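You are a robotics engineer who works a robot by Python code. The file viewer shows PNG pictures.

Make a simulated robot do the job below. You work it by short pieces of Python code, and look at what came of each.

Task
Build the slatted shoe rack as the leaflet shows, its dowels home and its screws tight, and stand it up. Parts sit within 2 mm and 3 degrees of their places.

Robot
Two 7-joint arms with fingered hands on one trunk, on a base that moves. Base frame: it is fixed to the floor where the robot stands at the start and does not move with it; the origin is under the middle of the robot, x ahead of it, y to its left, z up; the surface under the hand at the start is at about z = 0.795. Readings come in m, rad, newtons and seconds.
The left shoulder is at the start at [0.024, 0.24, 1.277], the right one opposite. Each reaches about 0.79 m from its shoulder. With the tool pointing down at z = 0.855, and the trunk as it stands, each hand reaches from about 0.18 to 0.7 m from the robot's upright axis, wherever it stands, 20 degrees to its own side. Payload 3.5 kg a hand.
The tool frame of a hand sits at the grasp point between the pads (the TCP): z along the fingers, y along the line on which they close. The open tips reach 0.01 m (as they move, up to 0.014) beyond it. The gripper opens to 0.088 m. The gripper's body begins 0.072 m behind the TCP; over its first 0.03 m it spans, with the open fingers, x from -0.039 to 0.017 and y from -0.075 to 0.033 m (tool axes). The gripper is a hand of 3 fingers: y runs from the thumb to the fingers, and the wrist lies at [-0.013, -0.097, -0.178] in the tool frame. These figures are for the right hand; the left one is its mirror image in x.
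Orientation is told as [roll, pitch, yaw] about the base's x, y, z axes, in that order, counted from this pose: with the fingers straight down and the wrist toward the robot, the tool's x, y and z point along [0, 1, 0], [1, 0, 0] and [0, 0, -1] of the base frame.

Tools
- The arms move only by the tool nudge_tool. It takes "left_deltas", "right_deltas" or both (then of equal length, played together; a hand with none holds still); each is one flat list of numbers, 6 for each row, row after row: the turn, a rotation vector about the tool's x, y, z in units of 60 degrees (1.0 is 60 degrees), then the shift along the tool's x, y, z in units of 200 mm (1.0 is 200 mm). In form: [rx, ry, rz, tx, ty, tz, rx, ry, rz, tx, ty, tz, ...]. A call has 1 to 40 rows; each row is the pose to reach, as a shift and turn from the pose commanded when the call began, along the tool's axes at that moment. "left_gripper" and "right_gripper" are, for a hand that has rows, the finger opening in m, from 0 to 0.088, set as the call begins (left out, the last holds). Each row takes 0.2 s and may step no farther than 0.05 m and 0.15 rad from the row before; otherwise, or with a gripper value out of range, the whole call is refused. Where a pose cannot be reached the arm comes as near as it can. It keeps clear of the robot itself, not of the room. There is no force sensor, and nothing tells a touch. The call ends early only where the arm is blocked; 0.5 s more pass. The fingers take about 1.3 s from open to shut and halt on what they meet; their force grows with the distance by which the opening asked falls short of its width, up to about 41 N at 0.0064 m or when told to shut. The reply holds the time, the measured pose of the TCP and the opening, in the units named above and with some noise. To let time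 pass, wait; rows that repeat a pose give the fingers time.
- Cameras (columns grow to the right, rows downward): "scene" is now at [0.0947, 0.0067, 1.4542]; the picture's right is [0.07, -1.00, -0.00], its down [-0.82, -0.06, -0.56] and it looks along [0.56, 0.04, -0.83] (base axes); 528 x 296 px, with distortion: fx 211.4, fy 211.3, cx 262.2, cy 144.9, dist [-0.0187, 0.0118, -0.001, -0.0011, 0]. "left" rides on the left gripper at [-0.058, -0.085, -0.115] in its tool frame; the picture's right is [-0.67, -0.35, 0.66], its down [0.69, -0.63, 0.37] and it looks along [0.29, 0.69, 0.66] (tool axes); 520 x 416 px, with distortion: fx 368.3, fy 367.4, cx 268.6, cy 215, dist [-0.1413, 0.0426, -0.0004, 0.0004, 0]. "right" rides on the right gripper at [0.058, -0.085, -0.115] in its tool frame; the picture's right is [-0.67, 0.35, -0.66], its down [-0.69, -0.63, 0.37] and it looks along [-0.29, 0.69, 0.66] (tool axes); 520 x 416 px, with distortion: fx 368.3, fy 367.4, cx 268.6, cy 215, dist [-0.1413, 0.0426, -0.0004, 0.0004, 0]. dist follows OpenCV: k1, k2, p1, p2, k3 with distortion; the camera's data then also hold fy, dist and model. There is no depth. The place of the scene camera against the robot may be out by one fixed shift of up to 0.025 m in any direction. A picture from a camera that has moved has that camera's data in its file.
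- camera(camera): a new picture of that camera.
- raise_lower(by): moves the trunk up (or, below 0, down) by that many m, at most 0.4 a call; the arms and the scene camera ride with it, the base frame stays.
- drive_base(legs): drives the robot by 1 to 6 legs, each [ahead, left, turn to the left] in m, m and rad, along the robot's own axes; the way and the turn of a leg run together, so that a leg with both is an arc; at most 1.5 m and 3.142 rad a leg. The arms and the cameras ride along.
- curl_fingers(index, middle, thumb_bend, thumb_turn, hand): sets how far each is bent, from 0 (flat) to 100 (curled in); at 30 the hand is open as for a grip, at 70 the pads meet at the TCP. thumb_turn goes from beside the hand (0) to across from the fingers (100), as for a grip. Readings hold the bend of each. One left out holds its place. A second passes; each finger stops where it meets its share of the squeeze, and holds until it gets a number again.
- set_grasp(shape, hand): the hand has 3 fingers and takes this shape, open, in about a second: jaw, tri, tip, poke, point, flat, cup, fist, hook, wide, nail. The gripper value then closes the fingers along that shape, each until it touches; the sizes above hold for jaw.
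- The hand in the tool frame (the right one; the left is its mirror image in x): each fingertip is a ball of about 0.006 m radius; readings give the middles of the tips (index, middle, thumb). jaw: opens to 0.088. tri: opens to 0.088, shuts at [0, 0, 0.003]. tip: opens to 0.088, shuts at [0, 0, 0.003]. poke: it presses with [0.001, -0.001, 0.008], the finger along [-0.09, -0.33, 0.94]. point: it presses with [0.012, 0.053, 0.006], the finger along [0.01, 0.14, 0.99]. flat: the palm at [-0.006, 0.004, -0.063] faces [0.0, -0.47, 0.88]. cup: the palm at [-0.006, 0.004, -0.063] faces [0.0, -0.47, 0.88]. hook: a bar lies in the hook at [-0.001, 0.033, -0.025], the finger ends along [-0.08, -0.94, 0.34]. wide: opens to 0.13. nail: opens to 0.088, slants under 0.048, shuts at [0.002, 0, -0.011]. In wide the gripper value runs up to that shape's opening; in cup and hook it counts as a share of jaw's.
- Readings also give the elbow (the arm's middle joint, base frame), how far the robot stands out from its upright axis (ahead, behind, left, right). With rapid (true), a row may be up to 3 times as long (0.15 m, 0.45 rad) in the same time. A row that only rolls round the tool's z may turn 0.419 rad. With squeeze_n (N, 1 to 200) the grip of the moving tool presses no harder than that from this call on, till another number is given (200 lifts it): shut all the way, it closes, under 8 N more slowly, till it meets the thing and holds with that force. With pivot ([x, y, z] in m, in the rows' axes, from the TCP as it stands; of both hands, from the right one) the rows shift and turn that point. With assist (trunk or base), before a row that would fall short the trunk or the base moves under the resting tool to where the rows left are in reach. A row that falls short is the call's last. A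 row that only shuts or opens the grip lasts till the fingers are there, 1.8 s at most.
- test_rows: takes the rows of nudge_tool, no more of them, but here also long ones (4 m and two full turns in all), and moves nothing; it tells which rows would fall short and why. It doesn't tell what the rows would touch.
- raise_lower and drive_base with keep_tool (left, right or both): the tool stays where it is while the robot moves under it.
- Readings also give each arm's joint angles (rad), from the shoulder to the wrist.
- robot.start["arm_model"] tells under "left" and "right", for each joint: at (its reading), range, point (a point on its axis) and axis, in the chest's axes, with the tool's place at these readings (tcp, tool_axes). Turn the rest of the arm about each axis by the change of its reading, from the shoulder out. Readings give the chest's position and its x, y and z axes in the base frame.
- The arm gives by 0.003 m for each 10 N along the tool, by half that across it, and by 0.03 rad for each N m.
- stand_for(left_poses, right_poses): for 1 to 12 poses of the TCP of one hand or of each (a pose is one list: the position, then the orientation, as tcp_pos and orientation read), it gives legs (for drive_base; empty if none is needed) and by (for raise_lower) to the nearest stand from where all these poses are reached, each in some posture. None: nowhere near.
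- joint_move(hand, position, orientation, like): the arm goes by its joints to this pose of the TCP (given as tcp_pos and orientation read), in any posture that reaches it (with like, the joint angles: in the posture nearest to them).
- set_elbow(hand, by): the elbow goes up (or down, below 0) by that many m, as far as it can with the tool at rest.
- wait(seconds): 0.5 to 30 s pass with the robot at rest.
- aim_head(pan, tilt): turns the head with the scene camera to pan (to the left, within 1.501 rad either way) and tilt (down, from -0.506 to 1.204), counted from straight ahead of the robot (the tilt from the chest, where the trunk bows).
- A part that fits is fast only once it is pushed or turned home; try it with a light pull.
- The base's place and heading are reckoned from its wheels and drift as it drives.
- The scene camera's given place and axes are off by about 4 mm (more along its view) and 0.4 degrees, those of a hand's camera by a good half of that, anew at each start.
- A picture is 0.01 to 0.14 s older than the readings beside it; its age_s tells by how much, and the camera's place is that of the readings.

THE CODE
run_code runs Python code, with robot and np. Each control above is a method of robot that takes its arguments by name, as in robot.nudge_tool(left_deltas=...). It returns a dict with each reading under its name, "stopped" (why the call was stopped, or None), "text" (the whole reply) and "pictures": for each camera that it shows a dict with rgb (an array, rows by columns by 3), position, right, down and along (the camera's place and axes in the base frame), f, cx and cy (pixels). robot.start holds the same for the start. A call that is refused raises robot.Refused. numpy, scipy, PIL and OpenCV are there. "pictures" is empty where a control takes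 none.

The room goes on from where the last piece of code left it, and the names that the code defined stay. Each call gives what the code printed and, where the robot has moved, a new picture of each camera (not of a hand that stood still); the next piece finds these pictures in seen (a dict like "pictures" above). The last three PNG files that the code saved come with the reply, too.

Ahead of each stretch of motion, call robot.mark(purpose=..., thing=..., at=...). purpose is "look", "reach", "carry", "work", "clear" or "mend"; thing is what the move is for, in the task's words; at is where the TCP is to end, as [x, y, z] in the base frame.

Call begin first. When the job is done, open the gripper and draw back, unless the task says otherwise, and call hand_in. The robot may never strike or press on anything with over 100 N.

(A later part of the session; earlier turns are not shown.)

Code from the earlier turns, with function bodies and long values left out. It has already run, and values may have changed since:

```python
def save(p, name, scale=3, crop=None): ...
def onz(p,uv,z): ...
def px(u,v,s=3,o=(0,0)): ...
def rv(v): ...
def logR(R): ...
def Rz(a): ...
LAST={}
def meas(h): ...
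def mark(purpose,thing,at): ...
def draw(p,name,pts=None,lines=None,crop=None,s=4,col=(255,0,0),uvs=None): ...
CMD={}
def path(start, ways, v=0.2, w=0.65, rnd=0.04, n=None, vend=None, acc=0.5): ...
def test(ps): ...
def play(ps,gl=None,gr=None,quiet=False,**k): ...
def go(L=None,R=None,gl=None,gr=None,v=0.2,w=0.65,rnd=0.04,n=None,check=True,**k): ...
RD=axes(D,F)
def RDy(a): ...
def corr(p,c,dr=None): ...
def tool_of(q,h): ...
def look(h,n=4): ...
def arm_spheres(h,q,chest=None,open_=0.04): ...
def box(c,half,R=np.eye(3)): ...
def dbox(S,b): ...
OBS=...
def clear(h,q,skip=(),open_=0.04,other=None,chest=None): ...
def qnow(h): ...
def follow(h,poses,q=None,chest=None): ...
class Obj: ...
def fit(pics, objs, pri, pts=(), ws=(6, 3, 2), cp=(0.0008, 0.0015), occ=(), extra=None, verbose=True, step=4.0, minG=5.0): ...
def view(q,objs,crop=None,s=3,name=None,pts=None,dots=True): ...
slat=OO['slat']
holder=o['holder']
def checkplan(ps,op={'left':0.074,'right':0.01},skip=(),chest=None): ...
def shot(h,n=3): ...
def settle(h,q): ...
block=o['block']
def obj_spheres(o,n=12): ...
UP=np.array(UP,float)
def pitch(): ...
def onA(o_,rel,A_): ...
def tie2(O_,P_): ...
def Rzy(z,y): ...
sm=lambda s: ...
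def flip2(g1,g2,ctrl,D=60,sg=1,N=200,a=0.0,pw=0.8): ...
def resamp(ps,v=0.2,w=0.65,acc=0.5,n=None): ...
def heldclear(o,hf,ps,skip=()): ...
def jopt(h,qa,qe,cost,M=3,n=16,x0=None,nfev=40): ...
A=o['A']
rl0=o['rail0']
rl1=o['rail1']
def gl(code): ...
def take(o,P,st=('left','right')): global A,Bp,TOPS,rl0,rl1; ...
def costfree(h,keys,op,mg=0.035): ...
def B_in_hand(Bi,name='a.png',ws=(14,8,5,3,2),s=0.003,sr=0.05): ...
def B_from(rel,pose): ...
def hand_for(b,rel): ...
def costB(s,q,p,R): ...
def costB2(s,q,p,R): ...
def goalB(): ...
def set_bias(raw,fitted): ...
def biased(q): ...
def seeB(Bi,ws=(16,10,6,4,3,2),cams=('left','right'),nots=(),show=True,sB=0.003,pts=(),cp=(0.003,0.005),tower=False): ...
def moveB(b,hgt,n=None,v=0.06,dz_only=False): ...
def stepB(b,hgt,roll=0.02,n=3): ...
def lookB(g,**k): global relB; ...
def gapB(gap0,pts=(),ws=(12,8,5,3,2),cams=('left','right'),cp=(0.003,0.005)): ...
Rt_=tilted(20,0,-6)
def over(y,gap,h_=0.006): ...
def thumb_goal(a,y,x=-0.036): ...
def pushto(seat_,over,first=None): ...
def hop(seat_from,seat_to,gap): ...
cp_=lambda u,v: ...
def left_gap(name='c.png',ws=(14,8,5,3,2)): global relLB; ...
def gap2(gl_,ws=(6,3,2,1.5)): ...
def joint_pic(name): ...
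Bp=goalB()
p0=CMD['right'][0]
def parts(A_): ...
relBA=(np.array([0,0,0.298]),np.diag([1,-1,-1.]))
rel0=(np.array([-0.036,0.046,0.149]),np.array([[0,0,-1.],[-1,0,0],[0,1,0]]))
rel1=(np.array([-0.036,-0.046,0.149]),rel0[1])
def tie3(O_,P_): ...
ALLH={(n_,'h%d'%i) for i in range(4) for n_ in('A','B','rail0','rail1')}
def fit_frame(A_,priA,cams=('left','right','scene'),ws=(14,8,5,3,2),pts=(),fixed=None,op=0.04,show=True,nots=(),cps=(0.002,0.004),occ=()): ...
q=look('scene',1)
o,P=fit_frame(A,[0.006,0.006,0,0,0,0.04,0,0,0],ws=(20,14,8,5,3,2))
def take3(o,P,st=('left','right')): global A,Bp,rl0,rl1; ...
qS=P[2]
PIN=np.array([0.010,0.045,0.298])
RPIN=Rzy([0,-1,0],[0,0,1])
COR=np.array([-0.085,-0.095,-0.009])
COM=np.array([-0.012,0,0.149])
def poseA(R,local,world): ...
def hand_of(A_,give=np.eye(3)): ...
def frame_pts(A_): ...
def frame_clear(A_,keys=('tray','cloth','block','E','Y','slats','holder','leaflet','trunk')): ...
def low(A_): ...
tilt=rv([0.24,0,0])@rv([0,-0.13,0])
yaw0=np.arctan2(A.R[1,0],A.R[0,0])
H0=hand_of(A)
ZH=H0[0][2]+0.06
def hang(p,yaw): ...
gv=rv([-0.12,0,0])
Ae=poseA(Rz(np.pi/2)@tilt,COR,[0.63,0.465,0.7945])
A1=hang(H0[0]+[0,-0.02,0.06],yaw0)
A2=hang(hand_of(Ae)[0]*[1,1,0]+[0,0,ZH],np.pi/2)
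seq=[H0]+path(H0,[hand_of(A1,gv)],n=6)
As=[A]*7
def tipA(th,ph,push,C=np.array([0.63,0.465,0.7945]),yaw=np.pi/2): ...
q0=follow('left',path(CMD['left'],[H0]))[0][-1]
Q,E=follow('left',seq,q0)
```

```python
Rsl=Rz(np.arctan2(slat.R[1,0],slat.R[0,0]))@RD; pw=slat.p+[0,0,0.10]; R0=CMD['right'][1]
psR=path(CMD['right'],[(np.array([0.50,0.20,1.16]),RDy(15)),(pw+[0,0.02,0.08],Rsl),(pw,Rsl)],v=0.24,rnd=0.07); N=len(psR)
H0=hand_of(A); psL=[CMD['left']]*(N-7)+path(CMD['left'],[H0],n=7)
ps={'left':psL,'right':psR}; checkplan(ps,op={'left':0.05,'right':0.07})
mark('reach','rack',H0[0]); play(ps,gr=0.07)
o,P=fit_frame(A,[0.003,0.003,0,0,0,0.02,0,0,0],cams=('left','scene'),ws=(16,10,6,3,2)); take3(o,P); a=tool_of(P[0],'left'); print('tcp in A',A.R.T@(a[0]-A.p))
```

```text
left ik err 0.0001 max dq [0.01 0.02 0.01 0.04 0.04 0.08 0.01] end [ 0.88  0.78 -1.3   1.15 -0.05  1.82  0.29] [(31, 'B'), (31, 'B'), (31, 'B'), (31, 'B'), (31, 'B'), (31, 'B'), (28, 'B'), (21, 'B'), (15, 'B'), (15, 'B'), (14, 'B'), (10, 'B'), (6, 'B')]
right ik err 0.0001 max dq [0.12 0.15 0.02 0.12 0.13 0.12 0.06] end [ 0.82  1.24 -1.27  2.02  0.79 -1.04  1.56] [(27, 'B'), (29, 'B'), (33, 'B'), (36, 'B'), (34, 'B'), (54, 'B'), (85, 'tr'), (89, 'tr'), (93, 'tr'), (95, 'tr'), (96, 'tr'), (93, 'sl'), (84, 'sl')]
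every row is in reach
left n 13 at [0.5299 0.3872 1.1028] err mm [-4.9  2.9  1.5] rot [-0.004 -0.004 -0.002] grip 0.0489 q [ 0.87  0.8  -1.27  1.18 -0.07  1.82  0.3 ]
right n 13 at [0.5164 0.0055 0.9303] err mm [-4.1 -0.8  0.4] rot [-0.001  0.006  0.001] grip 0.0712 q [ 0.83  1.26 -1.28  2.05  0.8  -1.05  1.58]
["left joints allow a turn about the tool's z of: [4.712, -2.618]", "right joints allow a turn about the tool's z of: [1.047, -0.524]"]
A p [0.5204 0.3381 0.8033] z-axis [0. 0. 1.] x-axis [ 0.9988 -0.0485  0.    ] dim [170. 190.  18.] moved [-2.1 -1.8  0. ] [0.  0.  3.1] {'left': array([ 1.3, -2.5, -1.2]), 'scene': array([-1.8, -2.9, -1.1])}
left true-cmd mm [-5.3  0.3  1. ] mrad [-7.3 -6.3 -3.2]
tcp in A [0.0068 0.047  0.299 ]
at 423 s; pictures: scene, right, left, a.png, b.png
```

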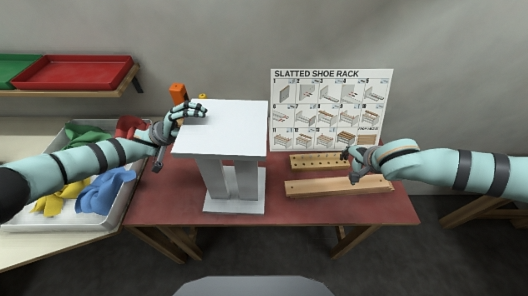

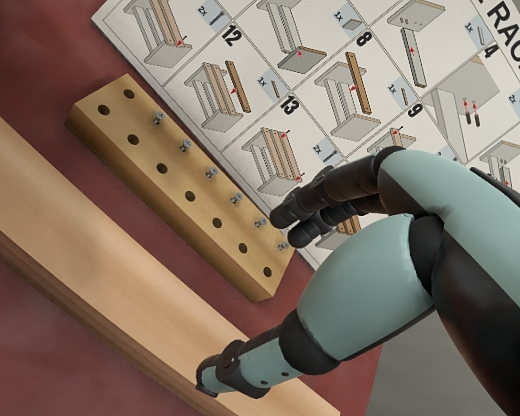

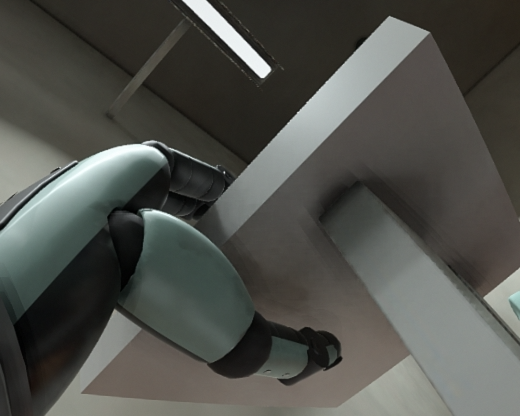

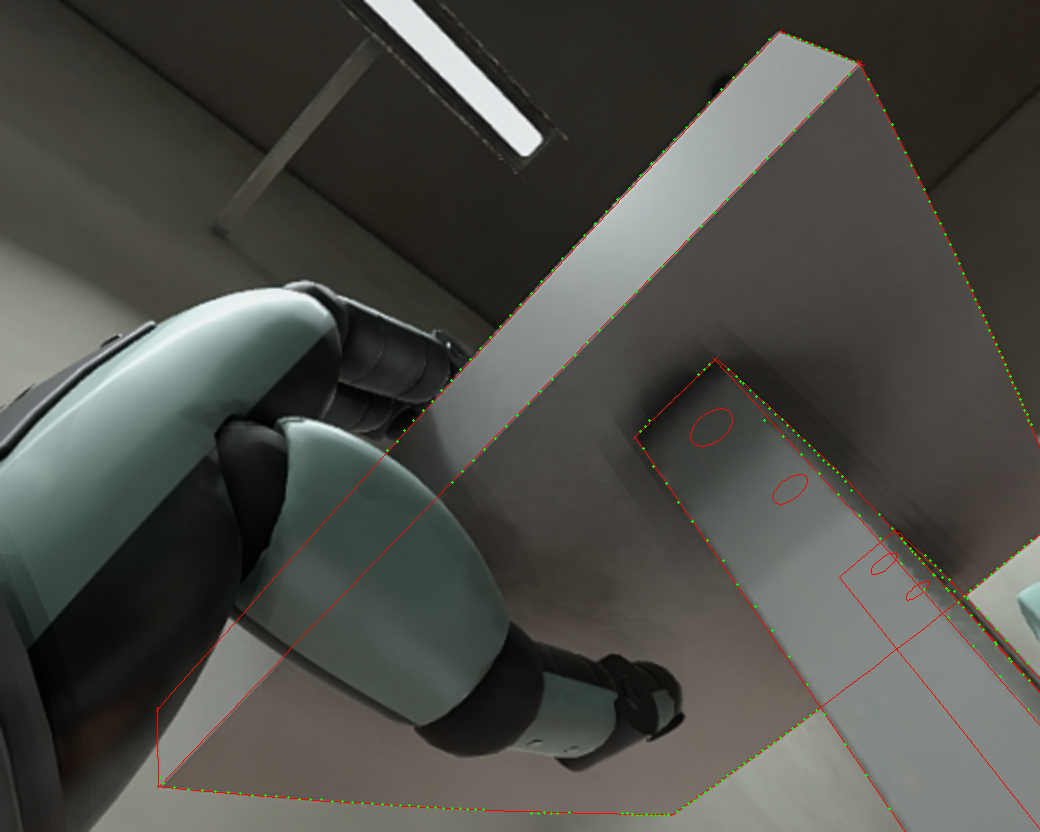

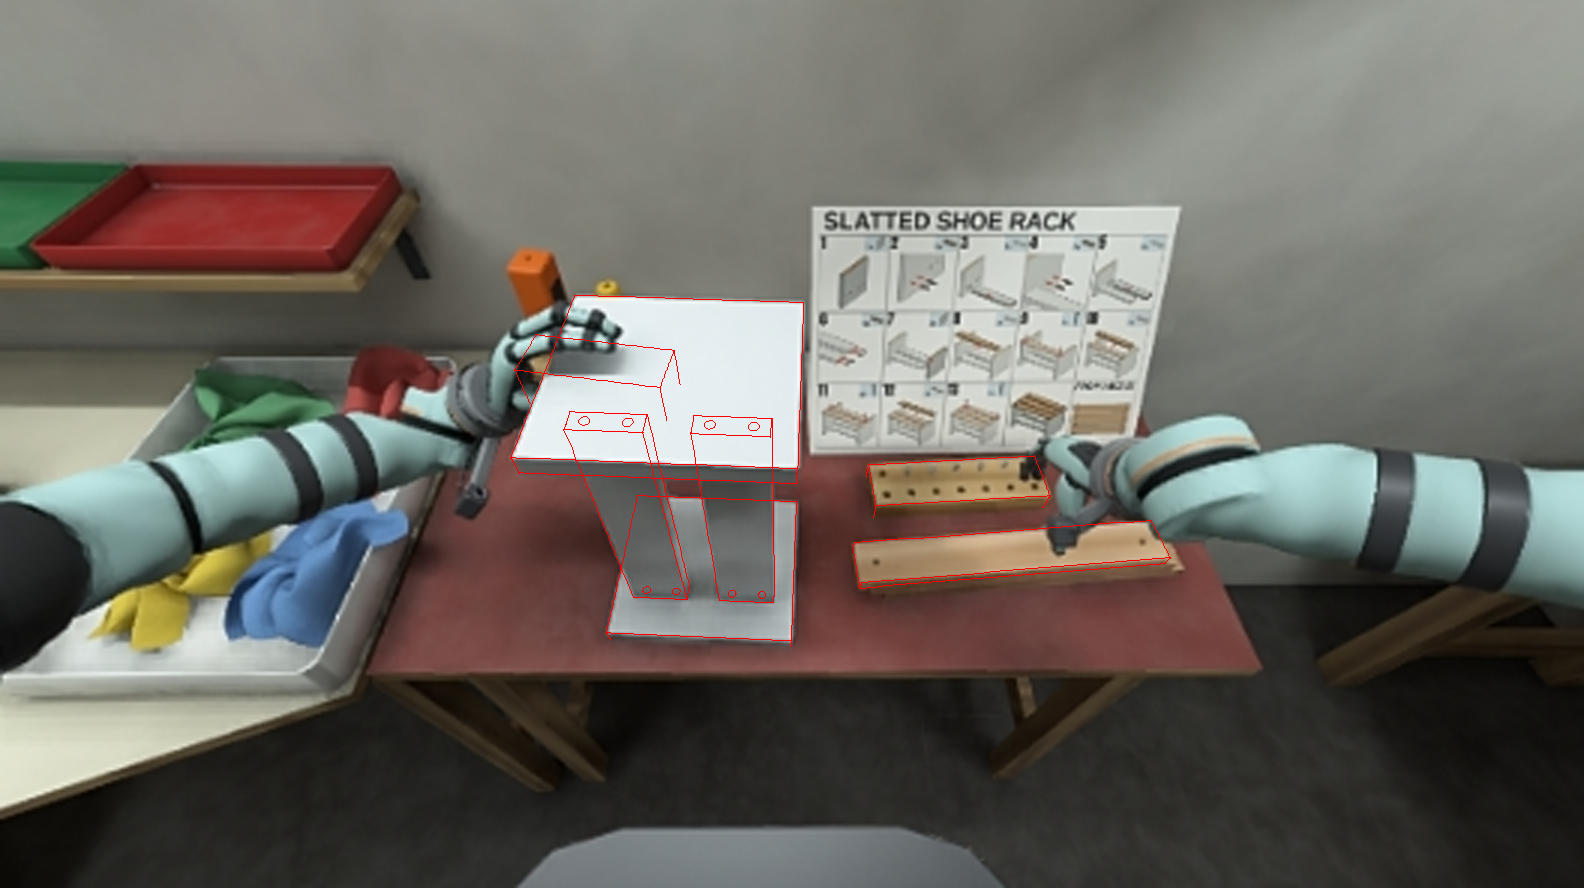

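```python
r=play({'left':[CMD['left']]},gl=0.0,squeeze_n=38); print(r['left_fingertips'])
if r['left_grip_width']>0.018: r=play({'left':[CMD['left']]},gl=0.0,squeeze_n=38); print(r['left_fingertips'])
PIN=A.R.T@(CMD['left'][0]-A.p); RPIN=A.R.T@CMD['left'][1]; C0=A.W(COR); Astart=A.copy(); seq=[]
for s in np.linspace(0,1,21):
    k=poseA(A.R@rv([0,-0.115*s,0])@rv([0.2*s,0,0]),COR,C0); seq.append(hand_of(k,rv([-0.08*s,0,0])))
e_=seq[-1]; seq+=[(e_[0]+[0,0.002*i,0.006*i],e_[1]) for i in range(1,6)]; Ah=k.copy(); Ah.p=k.p+[0,0.01,0.03]
ps={'left':resamp(seq,v=0.06,w=0.3,acc=0.5)}; print(len(ps['left']),test(ps).split('\n')[0],ps['left'][-1][0])
mark('carry','rack',[0.49,0.223,0.89]); r=play(ps); print(r['left_fingertips'])
qs=[shot('left',2),look('scene',2)]
for q,n_ in zip(qs,'ab'): view(q,parts(Ah),s=2 if n_=='a' else 3,name=n_+'.png',dots=False)
```

```text
left n 1 at [0.532  0.3869 1.1044] err mm [2.6 2.3 2. ] rot [-0.008 -0.003 -0.002] grip 0.0083 q [ 0.87  0.8  -1.27  1.18 -0.06  1.82  0.3 ]
["left joints allow a turn about the tool's z of: [4.712, -2.618]"]
[[-0.0043, 0.0097, 0.0044], [0.0057, 0.0111, 0.0031], [-0.0004, -0.0135, 0.0023]]
12 every row is in reach [0.4879 0.3326 1.1628]
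left n 12 at [0.4894 0.3356 1.1616] err mm [ 1.5  3.  -1.2] rot [ 0.005 -0.006 -0.004] grip 0.0072 q [ 0.95  0.97 -1.27  1.63  0.1   1.37  0.32]
["left joints allow a turn about the tool's z of: [6.283, -3.84]"]
[[-0.005, 0.0082, 0.0033], [0.0085, 0.0095, 0.004], [0.0003, -0.0162, 0.0021]]
at 430 s; pictures: scene, left, a.png, b.png
```

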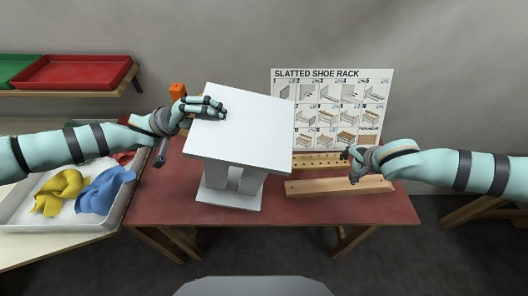

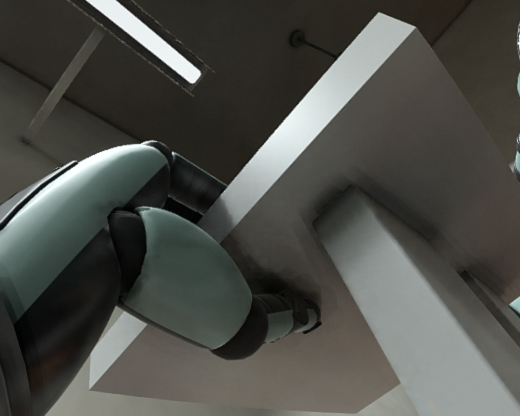

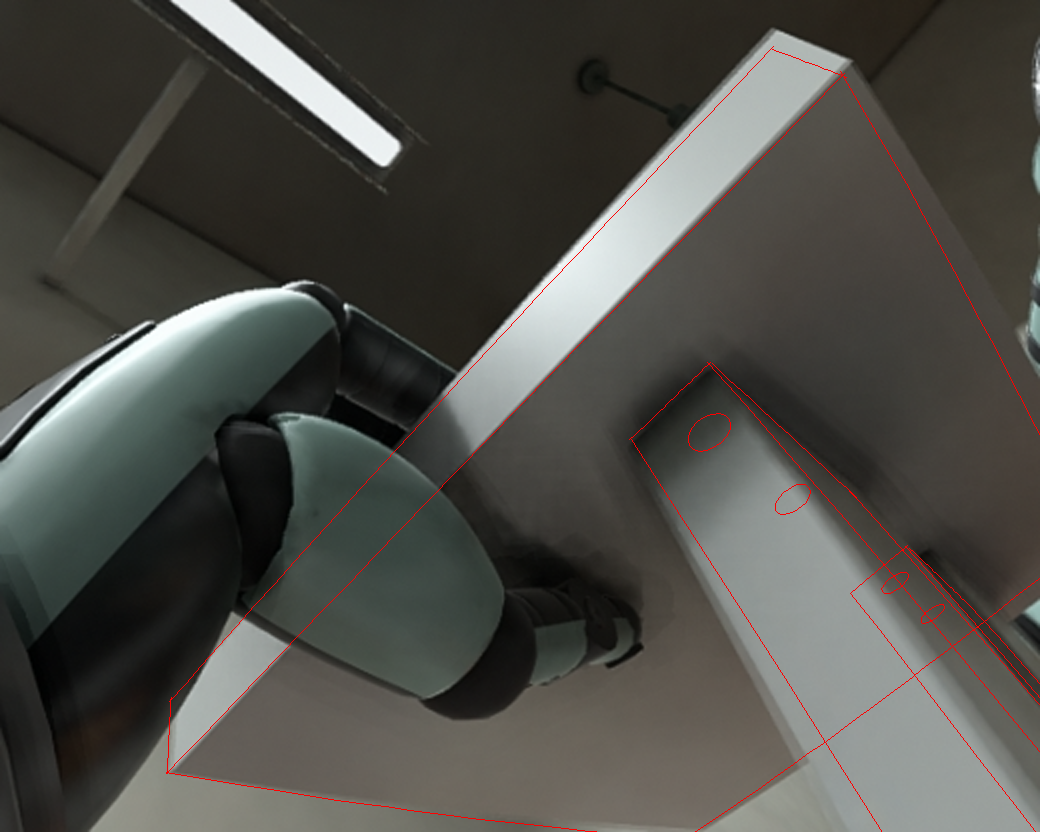

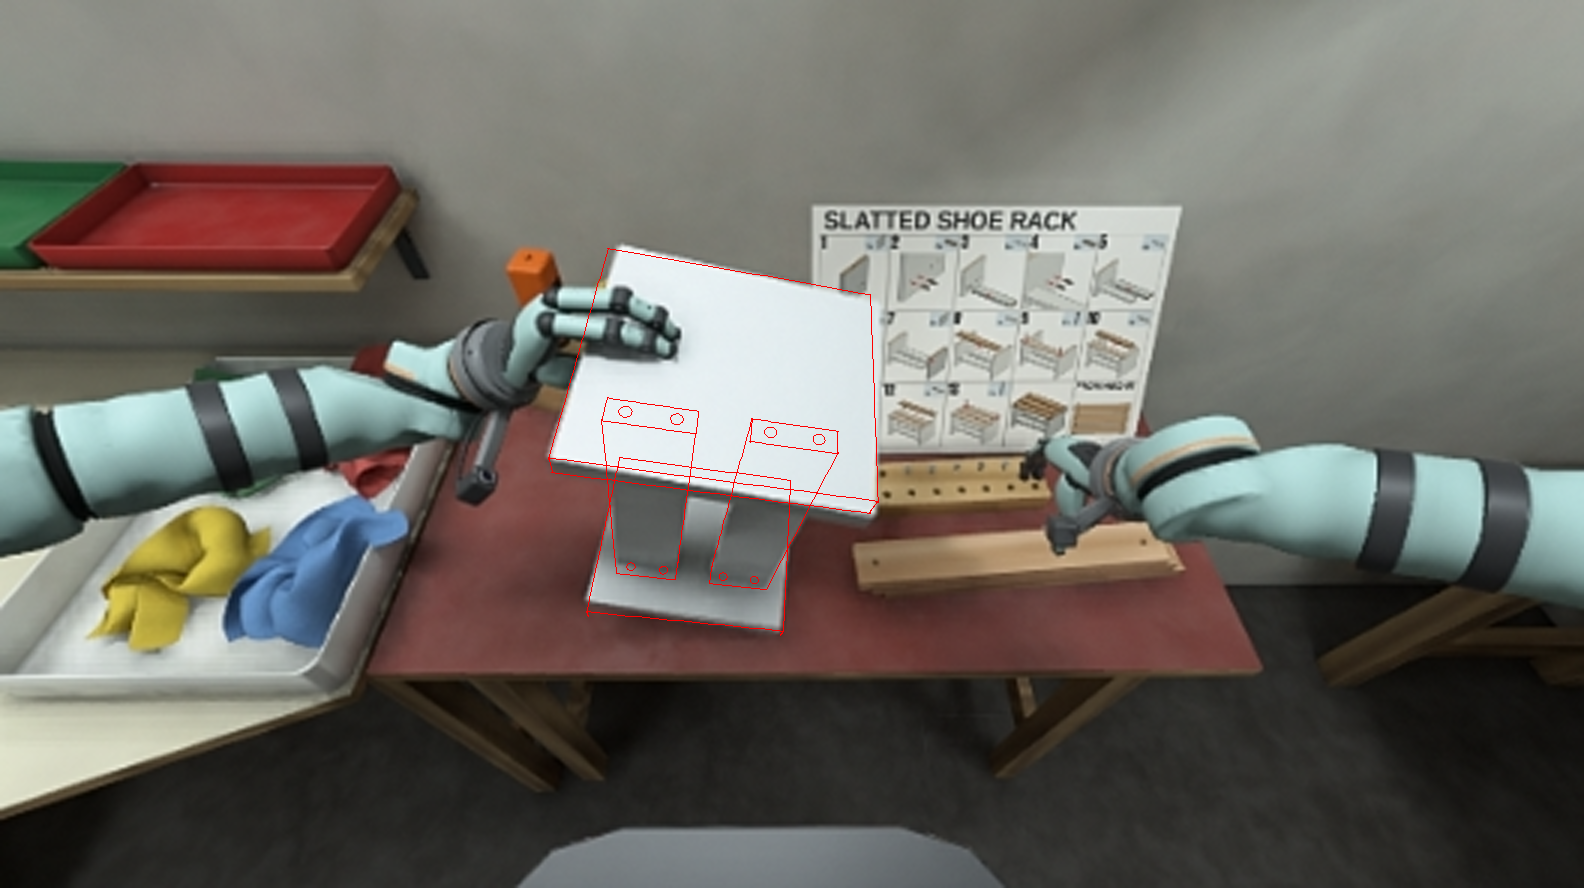

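```python
FREE=[0.01]*3+[0.06]*3+[0]*3
o,P=fit_frame(Ah,FREE,cams=('left','scene'),ws=(24,14,8,5,3,2),op=0.012); Ah=o['A']; a=settle('left',P[0])
print('low',low(Ah),'pin',Ah.R.T@(a[0]-Ah.p),'in pinch',logR((a[1].T@Ah.R)@RPIN),'tilt',Ah.R.T@UP,LAST['left_fingertips'])
```

```text
A p [0.5171 0.3451 0.8592] z-axis [-0.1324 -0.1908  0.9727] x-axis [ 0.9888 -0.0943  0.1161] dim [170. 190.  18.] moved [ 0.7  0.5 -2.4] [  3.8  -1.6 -46.1] {'left': array([ 0.7, -2.9, -0.1]), 'scene': array([-0.4, -2.2,  1.2])}
left true-cmd mm [-0.3  0.6  0.1] mrad [-3.5 -0.7 -5.4]
low 0.026948236305852302 pin [0.0072 0.0474 0.3016] in pinch [ 0.0826 -0.0407  0.0068] tilt [0.1161 0.2011 0.9727] [[-0.005, 0.0082, 0.0033], [0.0085, 0.0095, 0.004], [0.0003, -0.0162, 0.0021]]
at 433 s; pictures: a.png, b.png
```

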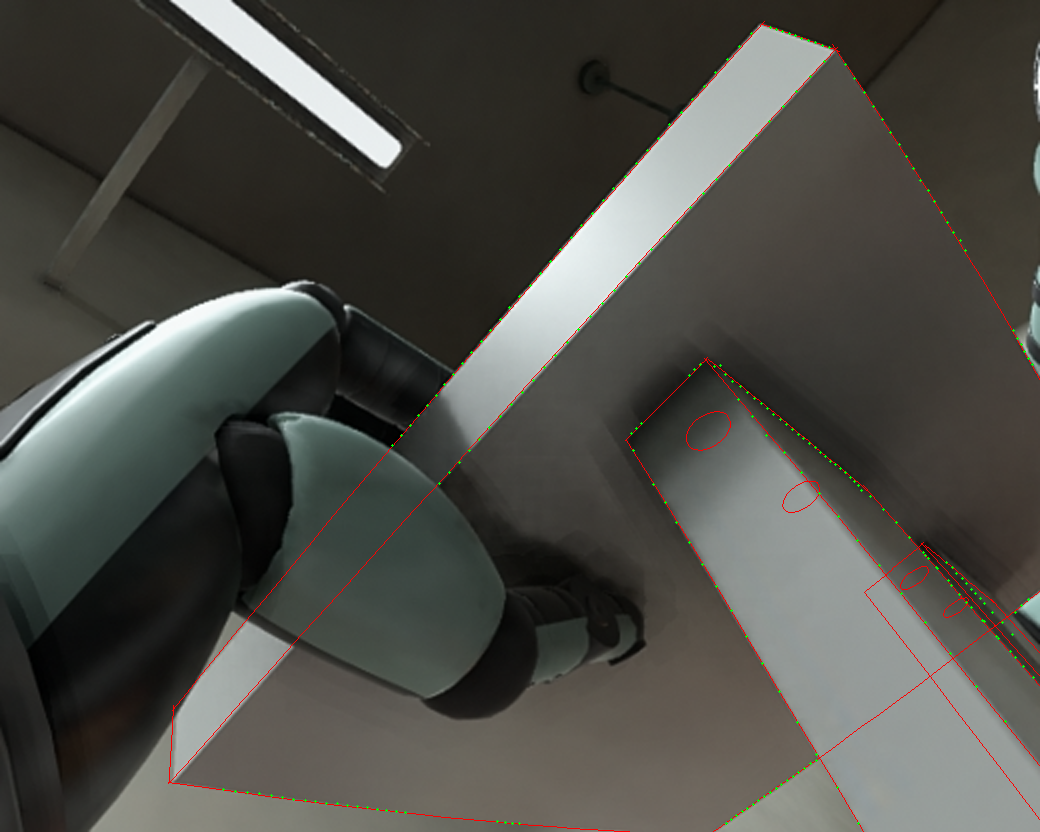

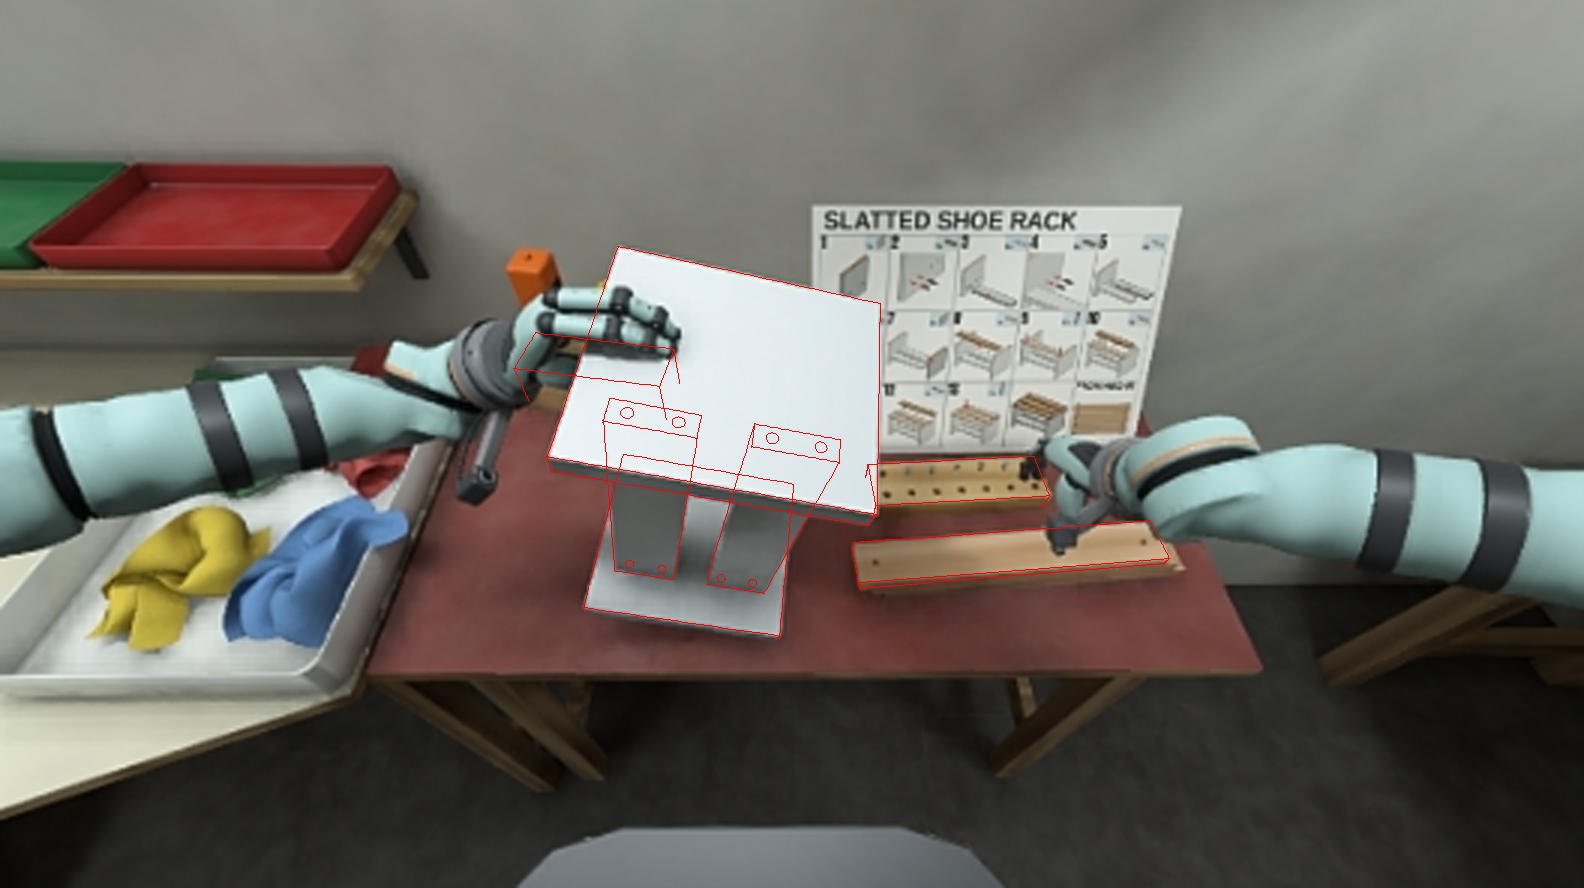

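```python
PIN=Ah.R.T@(CMD['left'][0]-Ah.p); RIN=Ah.R.T@CMD['left'][1]
ey=Ah.R[:,1]; yawh=np.arctan2(-ey[0],ey[1]); Tl=Rz(-yawh)@Ah.R; print(yawh,logR(Tl))
Ct=np.array([0.632,0.445,0.7945]); Ae=poseA(Rz(np.pi/2)@Tl,COR,Ct+[0,0,0.014]); pe_=Ae.W(PIN); p0=CMD['left'][0]; seq=[];As=[]
for s in np.linspace(0,1,41):
    k=poseA(Rz(yawh+(np.pi/2-yawh)*s)@Tl,PIN,p0+(pe_-p0)*[s,s,s**3]); seq.append((k.W(PIN),k.R@RIN)); As.append(k)
ps={'left':resamp(seq,v=0.12,w=0.45,acc=1.3)}; print(len(ps['left']),[(frame_clear(k),round(low(k),3)) for k in As[::5]]); checkplan(ps,op={'left':0.012,'right':0.07},skip=('A','B','rail0','rail1'))
r=play(ps); print(r['left_fingertips'])
```

```text
-0.07107797969109958 [ 0.2023 -0.1184 -0.012 ]
25 [((53, 'slats'), np.float64(0.027)), ((78, 'slats'), np.float64(0.027)), ((90, 'slats'), np.float64(0.027)), ((86, 'block'), np.float64(0.026)), ((72, 'cloth'), np.float64(0.025)), ((52, 'cloth'), np.float64(0.024)), ((40, 'cloth'), np.float64(0.021)), ((36, 'cloth'), np.float64(0.018)), ((27, 'cloth'), np.float64(0.014))]
left ik err 0.0001 max dq [0.06 0.05 0.06 0.05 0.09 0.06 0.14] end [ 0.09  0.72 -0.49  2.14  1.44  0.86 -1.61] [(80, 'tr'), (80, 'tr'), (81, 'tr'), (83, 'tr'), (84, 'tr'), (86, 'tr'), (88, 'tr'), (89, 'tr'), (91, 'tr'), (92, 'tr'), (93, 'tr'), (93, 'tr'), (93, 'tr'), (93, 'tr'), (93, 'tr'), (92, 'tr'), (90, 'tr'), (88, 'tr'), (87, 'tr'), (85, 'tr'), (83, 'tr'), (82, 'tr'), (81, 'tr'), (80, 'tr'), (80, 'tr')]
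every row is in reach
left n 25 at [0.5591 0.5024 1.1499] err mm [ 2.3  2.7 -0. ] rot [-0.003 -0.001 -0.001] grip 0.0071 q [ 0.13  0.78 -0.53  2.14  1.45  0.94 -1.62]
["left joints allow a turn about the tool's z of: [1.745, -1.92]"]
[[-0.0057, 0.008, 0.0027], [0.0085, 0.0095, 0.004], [-0.0006, -0.0147, 0.002]]
at 439 s; pictures: scene, left
```

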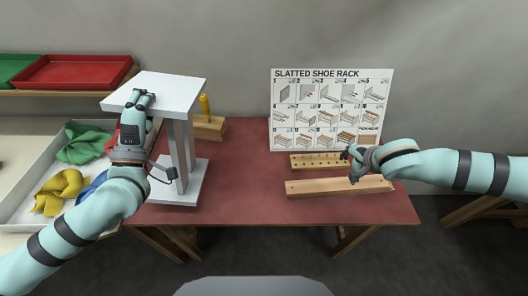

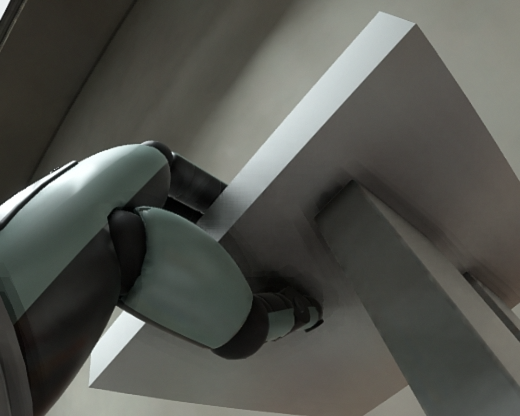

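```python
o,P=fit_frame(Ae,FREE,cams=('left','scene'),ws=(24,14,8,5,3,2),op=0.012); Ah=o['A']; a=settle('left',P[0])
print('low',low(Ah),'corner',Ah.W(COR),'pin',Ah.R.T@(a[0]-Ah.p),'in pinch',logR((a[1].T@Ah.R)@RPIN),'tilt',Ah.R.T@UP,'yaw',np.arctan2(-Ah.R[0,1],Ah.R[1,1]))
```

```text
A p [0.5382 0.5315 0.8479] z-axis [ 0.2198 -0.1296  0.9669] x-axis [0.0354 0.9915 0.1248] dim [170. 190.  18.] moved [-4.5  3.2  1.7] [ 9.5 21.9 -9. ] {'left': array([ 0.9,  0.8, -0.1]), 'scene': array([-0.7, -0.6,  3.5])}
left true-cmd mm [1.3 0.9 0.9] mrad [-1.3 -1.6 -5.7]
low 0.012962057161072904 corner [0.6259 0.4478 0.8075] pin [0.0078 0.0479 0.3013] in pinch [ 0.1016 -0.0496  0.02  ] tilt [0.1248 0.2226 0.9669] yaw 1.5638066215504725
at 441 s; pictures: a.png, b.png
```

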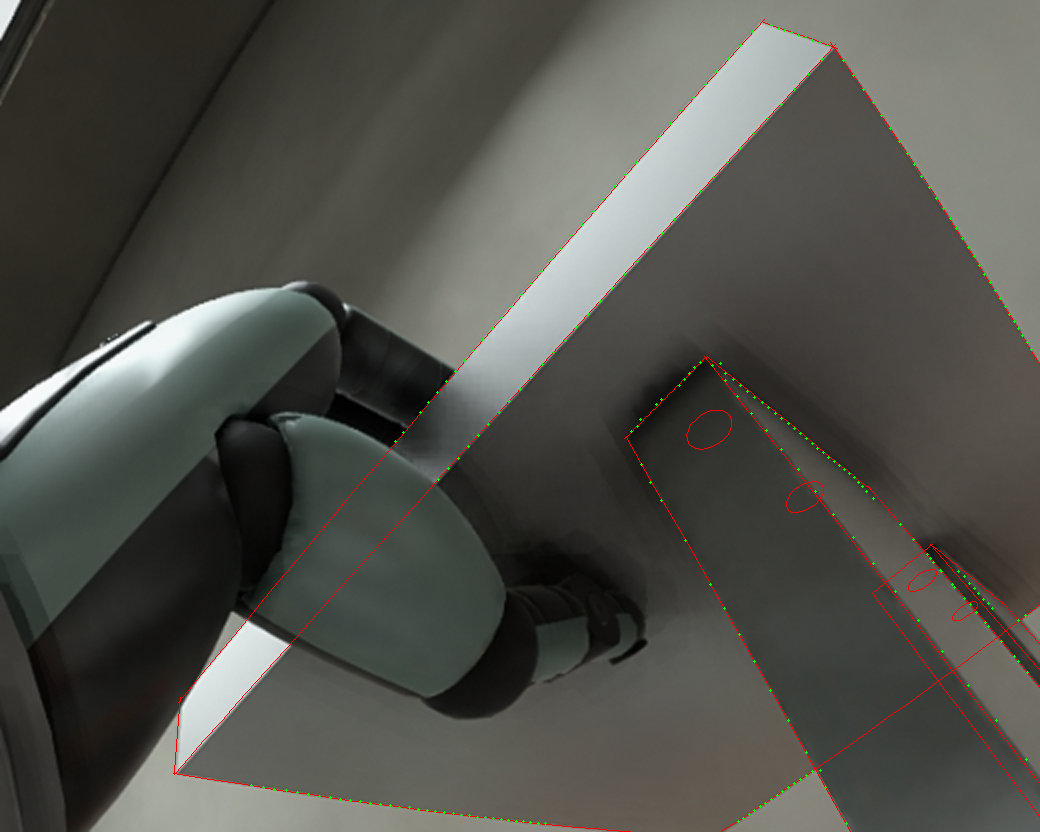

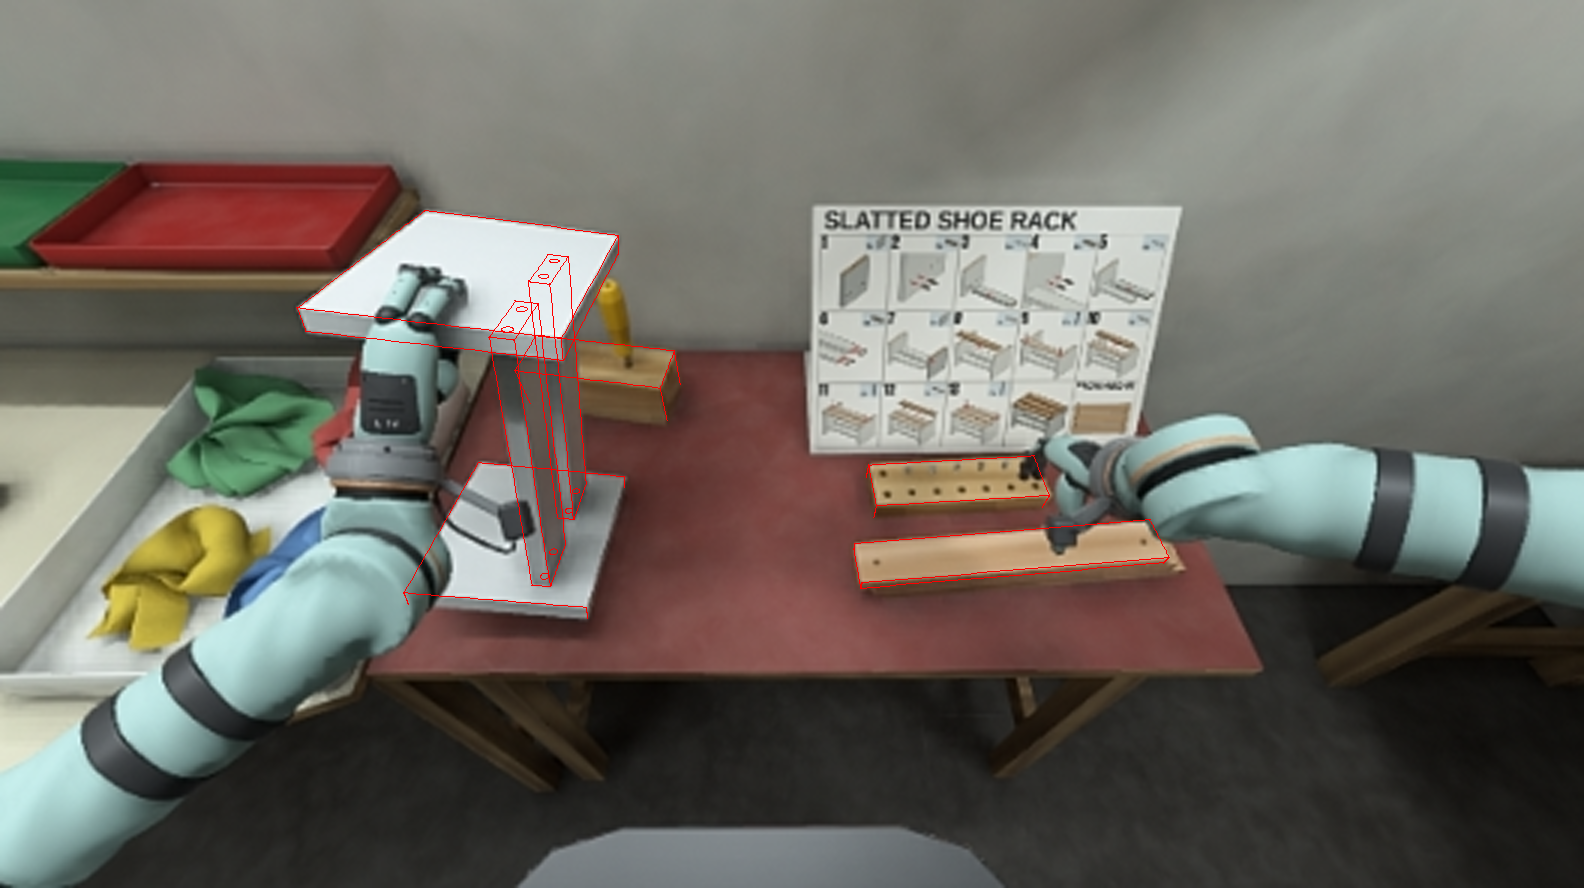

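```python
import inspect
names=[k for k,v in globals().items() if callable(v) and getattr(v,'__module__',None) in (None,'__main__',__name__) and not k.startswith('_')]
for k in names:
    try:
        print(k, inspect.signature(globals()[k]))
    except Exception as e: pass
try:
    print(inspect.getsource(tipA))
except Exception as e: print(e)
```

```text
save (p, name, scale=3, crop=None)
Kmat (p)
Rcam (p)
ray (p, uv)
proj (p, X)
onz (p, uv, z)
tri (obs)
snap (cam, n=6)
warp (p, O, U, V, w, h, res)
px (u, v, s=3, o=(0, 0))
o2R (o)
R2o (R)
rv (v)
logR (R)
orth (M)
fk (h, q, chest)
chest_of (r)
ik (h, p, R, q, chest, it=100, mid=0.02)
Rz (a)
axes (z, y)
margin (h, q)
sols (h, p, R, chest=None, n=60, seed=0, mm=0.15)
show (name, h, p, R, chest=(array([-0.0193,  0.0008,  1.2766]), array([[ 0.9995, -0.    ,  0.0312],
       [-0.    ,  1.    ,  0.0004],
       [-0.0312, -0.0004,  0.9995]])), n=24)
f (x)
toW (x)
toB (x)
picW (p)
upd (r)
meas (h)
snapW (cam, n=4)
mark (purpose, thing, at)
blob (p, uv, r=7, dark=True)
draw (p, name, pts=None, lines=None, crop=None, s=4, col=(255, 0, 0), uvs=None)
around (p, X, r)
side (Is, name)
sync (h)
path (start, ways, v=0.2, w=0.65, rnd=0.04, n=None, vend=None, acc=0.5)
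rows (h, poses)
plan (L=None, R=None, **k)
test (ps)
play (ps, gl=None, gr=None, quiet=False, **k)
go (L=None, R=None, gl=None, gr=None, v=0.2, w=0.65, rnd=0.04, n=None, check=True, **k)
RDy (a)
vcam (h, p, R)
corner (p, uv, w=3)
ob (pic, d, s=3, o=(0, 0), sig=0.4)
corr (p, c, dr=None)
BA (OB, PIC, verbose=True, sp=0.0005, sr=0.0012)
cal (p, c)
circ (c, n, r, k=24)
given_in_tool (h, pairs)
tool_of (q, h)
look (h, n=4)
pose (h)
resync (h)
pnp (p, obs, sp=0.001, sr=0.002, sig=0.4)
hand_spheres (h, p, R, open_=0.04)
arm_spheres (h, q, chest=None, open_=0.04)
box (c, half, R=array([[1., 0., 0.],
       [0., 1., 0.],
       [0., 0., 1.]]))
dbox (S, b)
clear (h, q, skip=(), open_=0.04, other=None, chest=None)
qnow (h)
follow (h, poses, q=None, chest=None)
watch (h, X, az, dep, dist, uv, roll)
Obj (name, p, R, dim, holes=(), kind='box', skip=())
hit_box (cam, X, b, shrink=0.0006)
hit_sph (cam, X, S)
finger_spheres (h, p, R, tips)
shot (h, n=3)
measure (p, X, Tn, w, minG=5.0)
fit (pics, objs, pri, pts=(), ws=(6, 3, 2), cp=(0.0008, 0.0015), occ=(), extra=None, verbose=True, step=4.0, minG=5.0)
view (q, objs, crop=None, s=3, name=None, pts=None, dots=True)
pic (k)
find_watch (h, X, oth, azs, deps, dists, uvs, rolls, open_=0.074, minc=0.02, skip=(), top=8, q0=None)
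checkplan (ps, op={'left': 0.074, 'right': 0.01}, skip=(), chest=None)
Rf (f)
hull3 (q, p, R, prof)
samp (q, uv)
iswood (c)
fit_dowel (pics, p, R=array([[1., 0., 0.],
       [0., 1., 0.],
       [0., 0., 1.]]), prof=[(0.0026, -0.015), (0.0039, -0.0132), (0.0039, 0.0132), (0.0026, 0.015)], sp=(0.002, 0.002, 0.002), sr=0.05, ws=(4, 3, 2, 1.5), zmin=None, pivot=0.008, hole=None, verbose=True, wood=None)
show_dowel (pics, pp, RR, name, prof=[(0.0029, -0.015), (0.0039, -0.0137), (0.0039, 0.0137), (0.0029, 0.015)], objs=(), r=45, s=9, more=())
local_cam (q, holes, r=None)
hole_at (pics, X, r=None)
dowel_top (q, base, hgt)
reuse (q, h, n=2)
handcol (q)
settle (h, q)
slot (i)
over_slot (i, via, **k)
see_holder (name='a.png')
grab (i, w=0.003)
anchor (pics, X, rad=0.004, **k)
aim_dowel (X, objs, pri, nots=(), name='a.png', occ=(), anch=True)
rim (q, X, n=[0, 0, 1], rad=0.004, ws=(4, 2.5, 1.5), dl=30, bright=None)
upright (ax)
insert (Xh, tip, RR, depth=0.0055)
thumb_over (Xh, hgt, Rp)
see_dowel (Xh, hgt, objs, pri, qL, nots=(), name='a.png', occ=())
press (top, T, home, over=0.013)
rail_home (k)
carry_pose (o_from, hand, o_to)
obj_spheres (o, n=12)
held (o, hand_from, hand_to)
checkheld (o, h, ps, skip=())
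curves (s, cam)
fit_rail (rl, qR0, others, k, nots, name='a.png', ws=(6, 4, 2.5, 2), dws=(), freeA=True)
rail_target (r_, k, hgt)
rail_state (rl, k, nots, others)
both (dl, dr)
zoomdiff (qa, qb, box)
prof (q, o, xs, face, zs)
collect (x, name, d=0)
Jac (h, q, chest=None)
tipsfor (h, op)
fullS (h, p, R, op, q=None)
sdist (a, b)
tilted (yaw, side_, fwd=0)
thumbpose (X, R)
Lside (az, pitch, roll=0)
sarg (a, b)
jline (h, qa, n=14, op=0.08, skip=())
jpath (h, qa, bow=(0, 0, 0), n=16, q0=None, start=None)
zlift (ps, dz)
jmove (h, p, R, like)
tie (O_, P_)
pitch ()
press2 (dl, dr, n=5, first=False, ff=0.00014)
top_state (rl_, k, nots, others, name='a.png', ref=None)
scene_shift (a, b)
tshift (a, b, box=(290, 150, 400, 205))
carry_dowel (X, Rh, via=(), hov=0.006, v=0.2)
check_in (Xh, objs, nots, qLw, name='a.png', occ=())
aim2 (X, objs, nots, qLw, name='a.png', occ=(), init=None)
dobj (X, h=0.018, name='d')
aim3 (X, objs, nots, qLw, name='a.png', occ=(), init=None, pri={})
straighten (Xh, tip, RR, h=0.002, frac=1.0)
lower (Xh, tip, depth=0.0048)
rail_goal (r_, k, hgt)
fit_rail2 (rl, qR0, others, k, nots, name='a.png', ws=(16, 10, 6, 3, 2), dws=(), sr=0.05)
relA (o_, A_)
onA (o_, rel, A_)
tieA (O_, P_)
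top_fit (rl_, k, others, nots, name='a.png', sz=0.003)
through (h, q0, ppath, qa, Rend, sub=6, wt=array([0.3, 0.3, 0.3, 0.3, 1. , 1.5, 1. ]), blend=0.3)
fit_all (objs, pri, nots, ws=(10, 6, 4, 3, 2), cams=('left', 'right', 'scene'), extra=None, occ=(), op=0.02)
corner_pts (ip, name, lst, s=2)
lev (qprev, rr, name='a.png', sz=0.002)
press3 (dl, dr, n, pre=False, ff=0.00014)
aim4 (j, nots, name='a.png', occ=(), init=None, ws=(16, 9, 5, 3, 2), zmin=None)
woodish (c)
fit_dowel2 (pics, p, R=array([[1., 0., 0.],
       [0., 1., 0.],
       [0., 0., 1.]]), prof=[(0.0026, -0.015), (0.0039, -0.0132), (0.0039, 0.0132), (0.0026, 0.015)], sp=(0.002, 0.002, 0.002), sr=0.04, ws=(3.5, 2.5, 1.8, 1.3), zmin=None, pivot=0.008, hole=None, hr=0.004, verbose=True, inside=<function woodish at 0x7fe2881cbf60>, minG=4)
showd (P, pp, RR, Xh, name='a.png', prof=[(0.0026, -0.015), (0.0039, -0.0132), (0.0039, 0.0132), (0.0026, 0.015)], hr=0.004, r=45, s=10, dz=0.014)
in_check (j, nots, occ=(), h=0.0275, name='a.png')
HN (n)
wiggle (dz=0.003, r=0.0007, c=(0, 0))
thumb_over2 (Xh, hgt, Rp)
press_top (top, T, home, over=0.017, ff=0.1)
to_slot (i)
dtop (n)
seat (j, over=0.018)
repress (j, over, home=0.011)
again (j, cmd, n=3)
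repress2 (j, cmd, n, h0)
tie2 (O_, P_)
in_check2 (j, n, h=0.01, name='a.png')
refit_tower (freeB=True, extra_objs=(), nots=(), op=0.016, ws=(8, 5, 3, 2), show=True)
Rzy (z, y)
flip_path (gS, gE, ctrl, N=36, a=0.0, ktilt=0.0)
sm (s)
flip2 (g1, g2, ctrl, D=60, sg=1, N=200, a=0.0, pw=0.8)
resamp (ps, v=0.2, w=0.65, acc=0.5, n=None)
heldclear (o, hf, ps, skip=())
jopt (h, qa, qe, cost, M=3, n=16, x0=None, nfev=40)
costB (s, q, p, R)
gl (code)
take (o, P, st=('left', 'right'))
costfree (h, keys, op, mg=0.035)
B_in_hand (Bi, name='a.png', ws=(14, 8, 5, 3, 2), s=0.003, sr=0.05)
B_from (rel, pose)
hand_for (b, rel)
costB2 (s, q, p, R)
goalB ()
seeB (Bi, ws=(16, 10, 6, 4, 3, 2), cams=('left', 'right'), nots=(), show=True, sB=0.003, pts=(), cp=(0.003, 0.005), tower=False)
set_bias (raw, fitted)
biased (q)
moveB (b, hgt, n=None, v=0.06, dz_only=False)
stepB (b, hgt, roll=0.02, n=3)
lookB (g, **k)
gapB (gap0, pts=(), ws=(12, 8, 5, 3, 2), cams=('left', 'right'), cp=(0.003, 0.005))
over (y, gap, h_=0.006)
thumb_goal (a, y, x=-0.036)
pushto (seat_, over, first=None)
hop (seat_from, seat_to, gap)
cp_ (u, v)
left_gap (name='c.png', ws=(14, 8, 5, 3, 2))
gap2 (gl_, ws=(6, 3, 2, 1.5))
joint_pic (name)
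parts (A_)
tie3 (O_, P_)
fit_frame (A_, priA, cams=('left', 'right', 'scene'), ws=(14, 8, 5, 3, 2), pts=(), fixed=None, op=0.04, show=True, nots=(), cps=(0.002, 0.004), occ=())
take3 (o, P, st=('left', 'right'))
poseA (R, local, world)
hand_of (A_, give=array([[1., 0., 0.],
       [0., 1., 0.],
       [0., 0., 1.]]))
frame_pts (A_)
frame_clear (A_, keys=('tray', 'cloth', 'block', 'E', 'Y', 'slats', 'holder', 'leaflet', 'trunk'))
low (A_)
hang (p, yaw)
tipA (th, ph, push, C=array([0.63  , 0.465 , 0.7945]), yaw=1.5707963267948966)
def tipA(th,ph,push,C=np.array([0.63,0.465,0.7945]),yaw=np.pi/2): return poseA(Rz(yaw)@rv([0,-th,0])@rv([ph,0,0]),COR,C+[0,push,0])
at 441 s; pictures: none, as the robot has not moved
```

```python
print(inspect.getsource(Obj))
s=inspect.getsource(fit); print(s[:2200])
print(FREE, ALLH)
q=look('scene',4); save(q,'a.png',3)
q=look('left',3); save(q,'b.png',2)
q=look('right',3); save(q,'c.png',2)
print(CMD['left'],meas('left'),Ah)
```

```text
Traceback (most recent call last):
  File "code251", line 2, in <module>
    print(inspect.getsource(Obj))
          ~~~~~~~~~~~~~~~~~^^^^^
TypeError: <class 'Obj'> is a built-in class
at 441 s; pictures: none, as the robot has not moved
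```

```python
s=inspect.getsource(fit); print(s[:2000])
print(FREE, ALLH)
q=look('scene',4); save(q,'a.png',3)
q=look('left',3); save(q,'b.png',2)
q=look('right',3); save(q,'c.png',2)
print(CMD['left'],meas('left'),Ah)
```

```text
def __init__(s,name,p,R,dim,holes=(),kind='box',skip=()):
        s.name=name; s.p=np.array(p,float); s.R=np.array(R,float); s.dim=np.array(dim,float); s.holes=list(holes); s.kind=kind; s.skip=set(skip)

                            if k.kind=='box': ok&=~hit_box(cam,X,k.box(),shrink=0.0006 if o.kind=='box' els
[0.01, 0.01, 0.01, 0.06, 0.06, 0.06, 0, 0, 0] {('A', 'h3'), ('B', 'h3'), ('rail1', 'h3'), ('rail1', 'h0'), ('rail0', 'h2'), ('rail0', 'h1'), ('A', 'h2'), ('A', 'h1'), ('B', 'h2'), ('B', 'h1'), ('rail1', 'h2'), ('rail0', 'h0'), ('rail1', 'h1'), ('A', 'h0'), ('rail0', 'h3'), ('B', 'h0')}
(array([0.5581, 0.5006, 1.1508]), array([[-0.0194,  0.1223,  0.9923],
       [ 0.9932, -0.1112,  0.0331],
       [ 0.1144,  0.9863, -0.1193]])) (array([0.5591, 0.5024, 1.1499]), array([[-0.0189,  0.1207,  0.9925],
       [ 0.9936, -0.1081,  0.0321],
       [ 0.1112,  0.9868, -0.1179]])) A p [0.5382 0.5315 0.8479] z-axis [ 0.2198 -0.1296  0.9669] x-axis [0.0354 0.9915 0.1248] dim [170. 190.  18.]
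at 441 s; pictures: a.png, b.png, c.png
```

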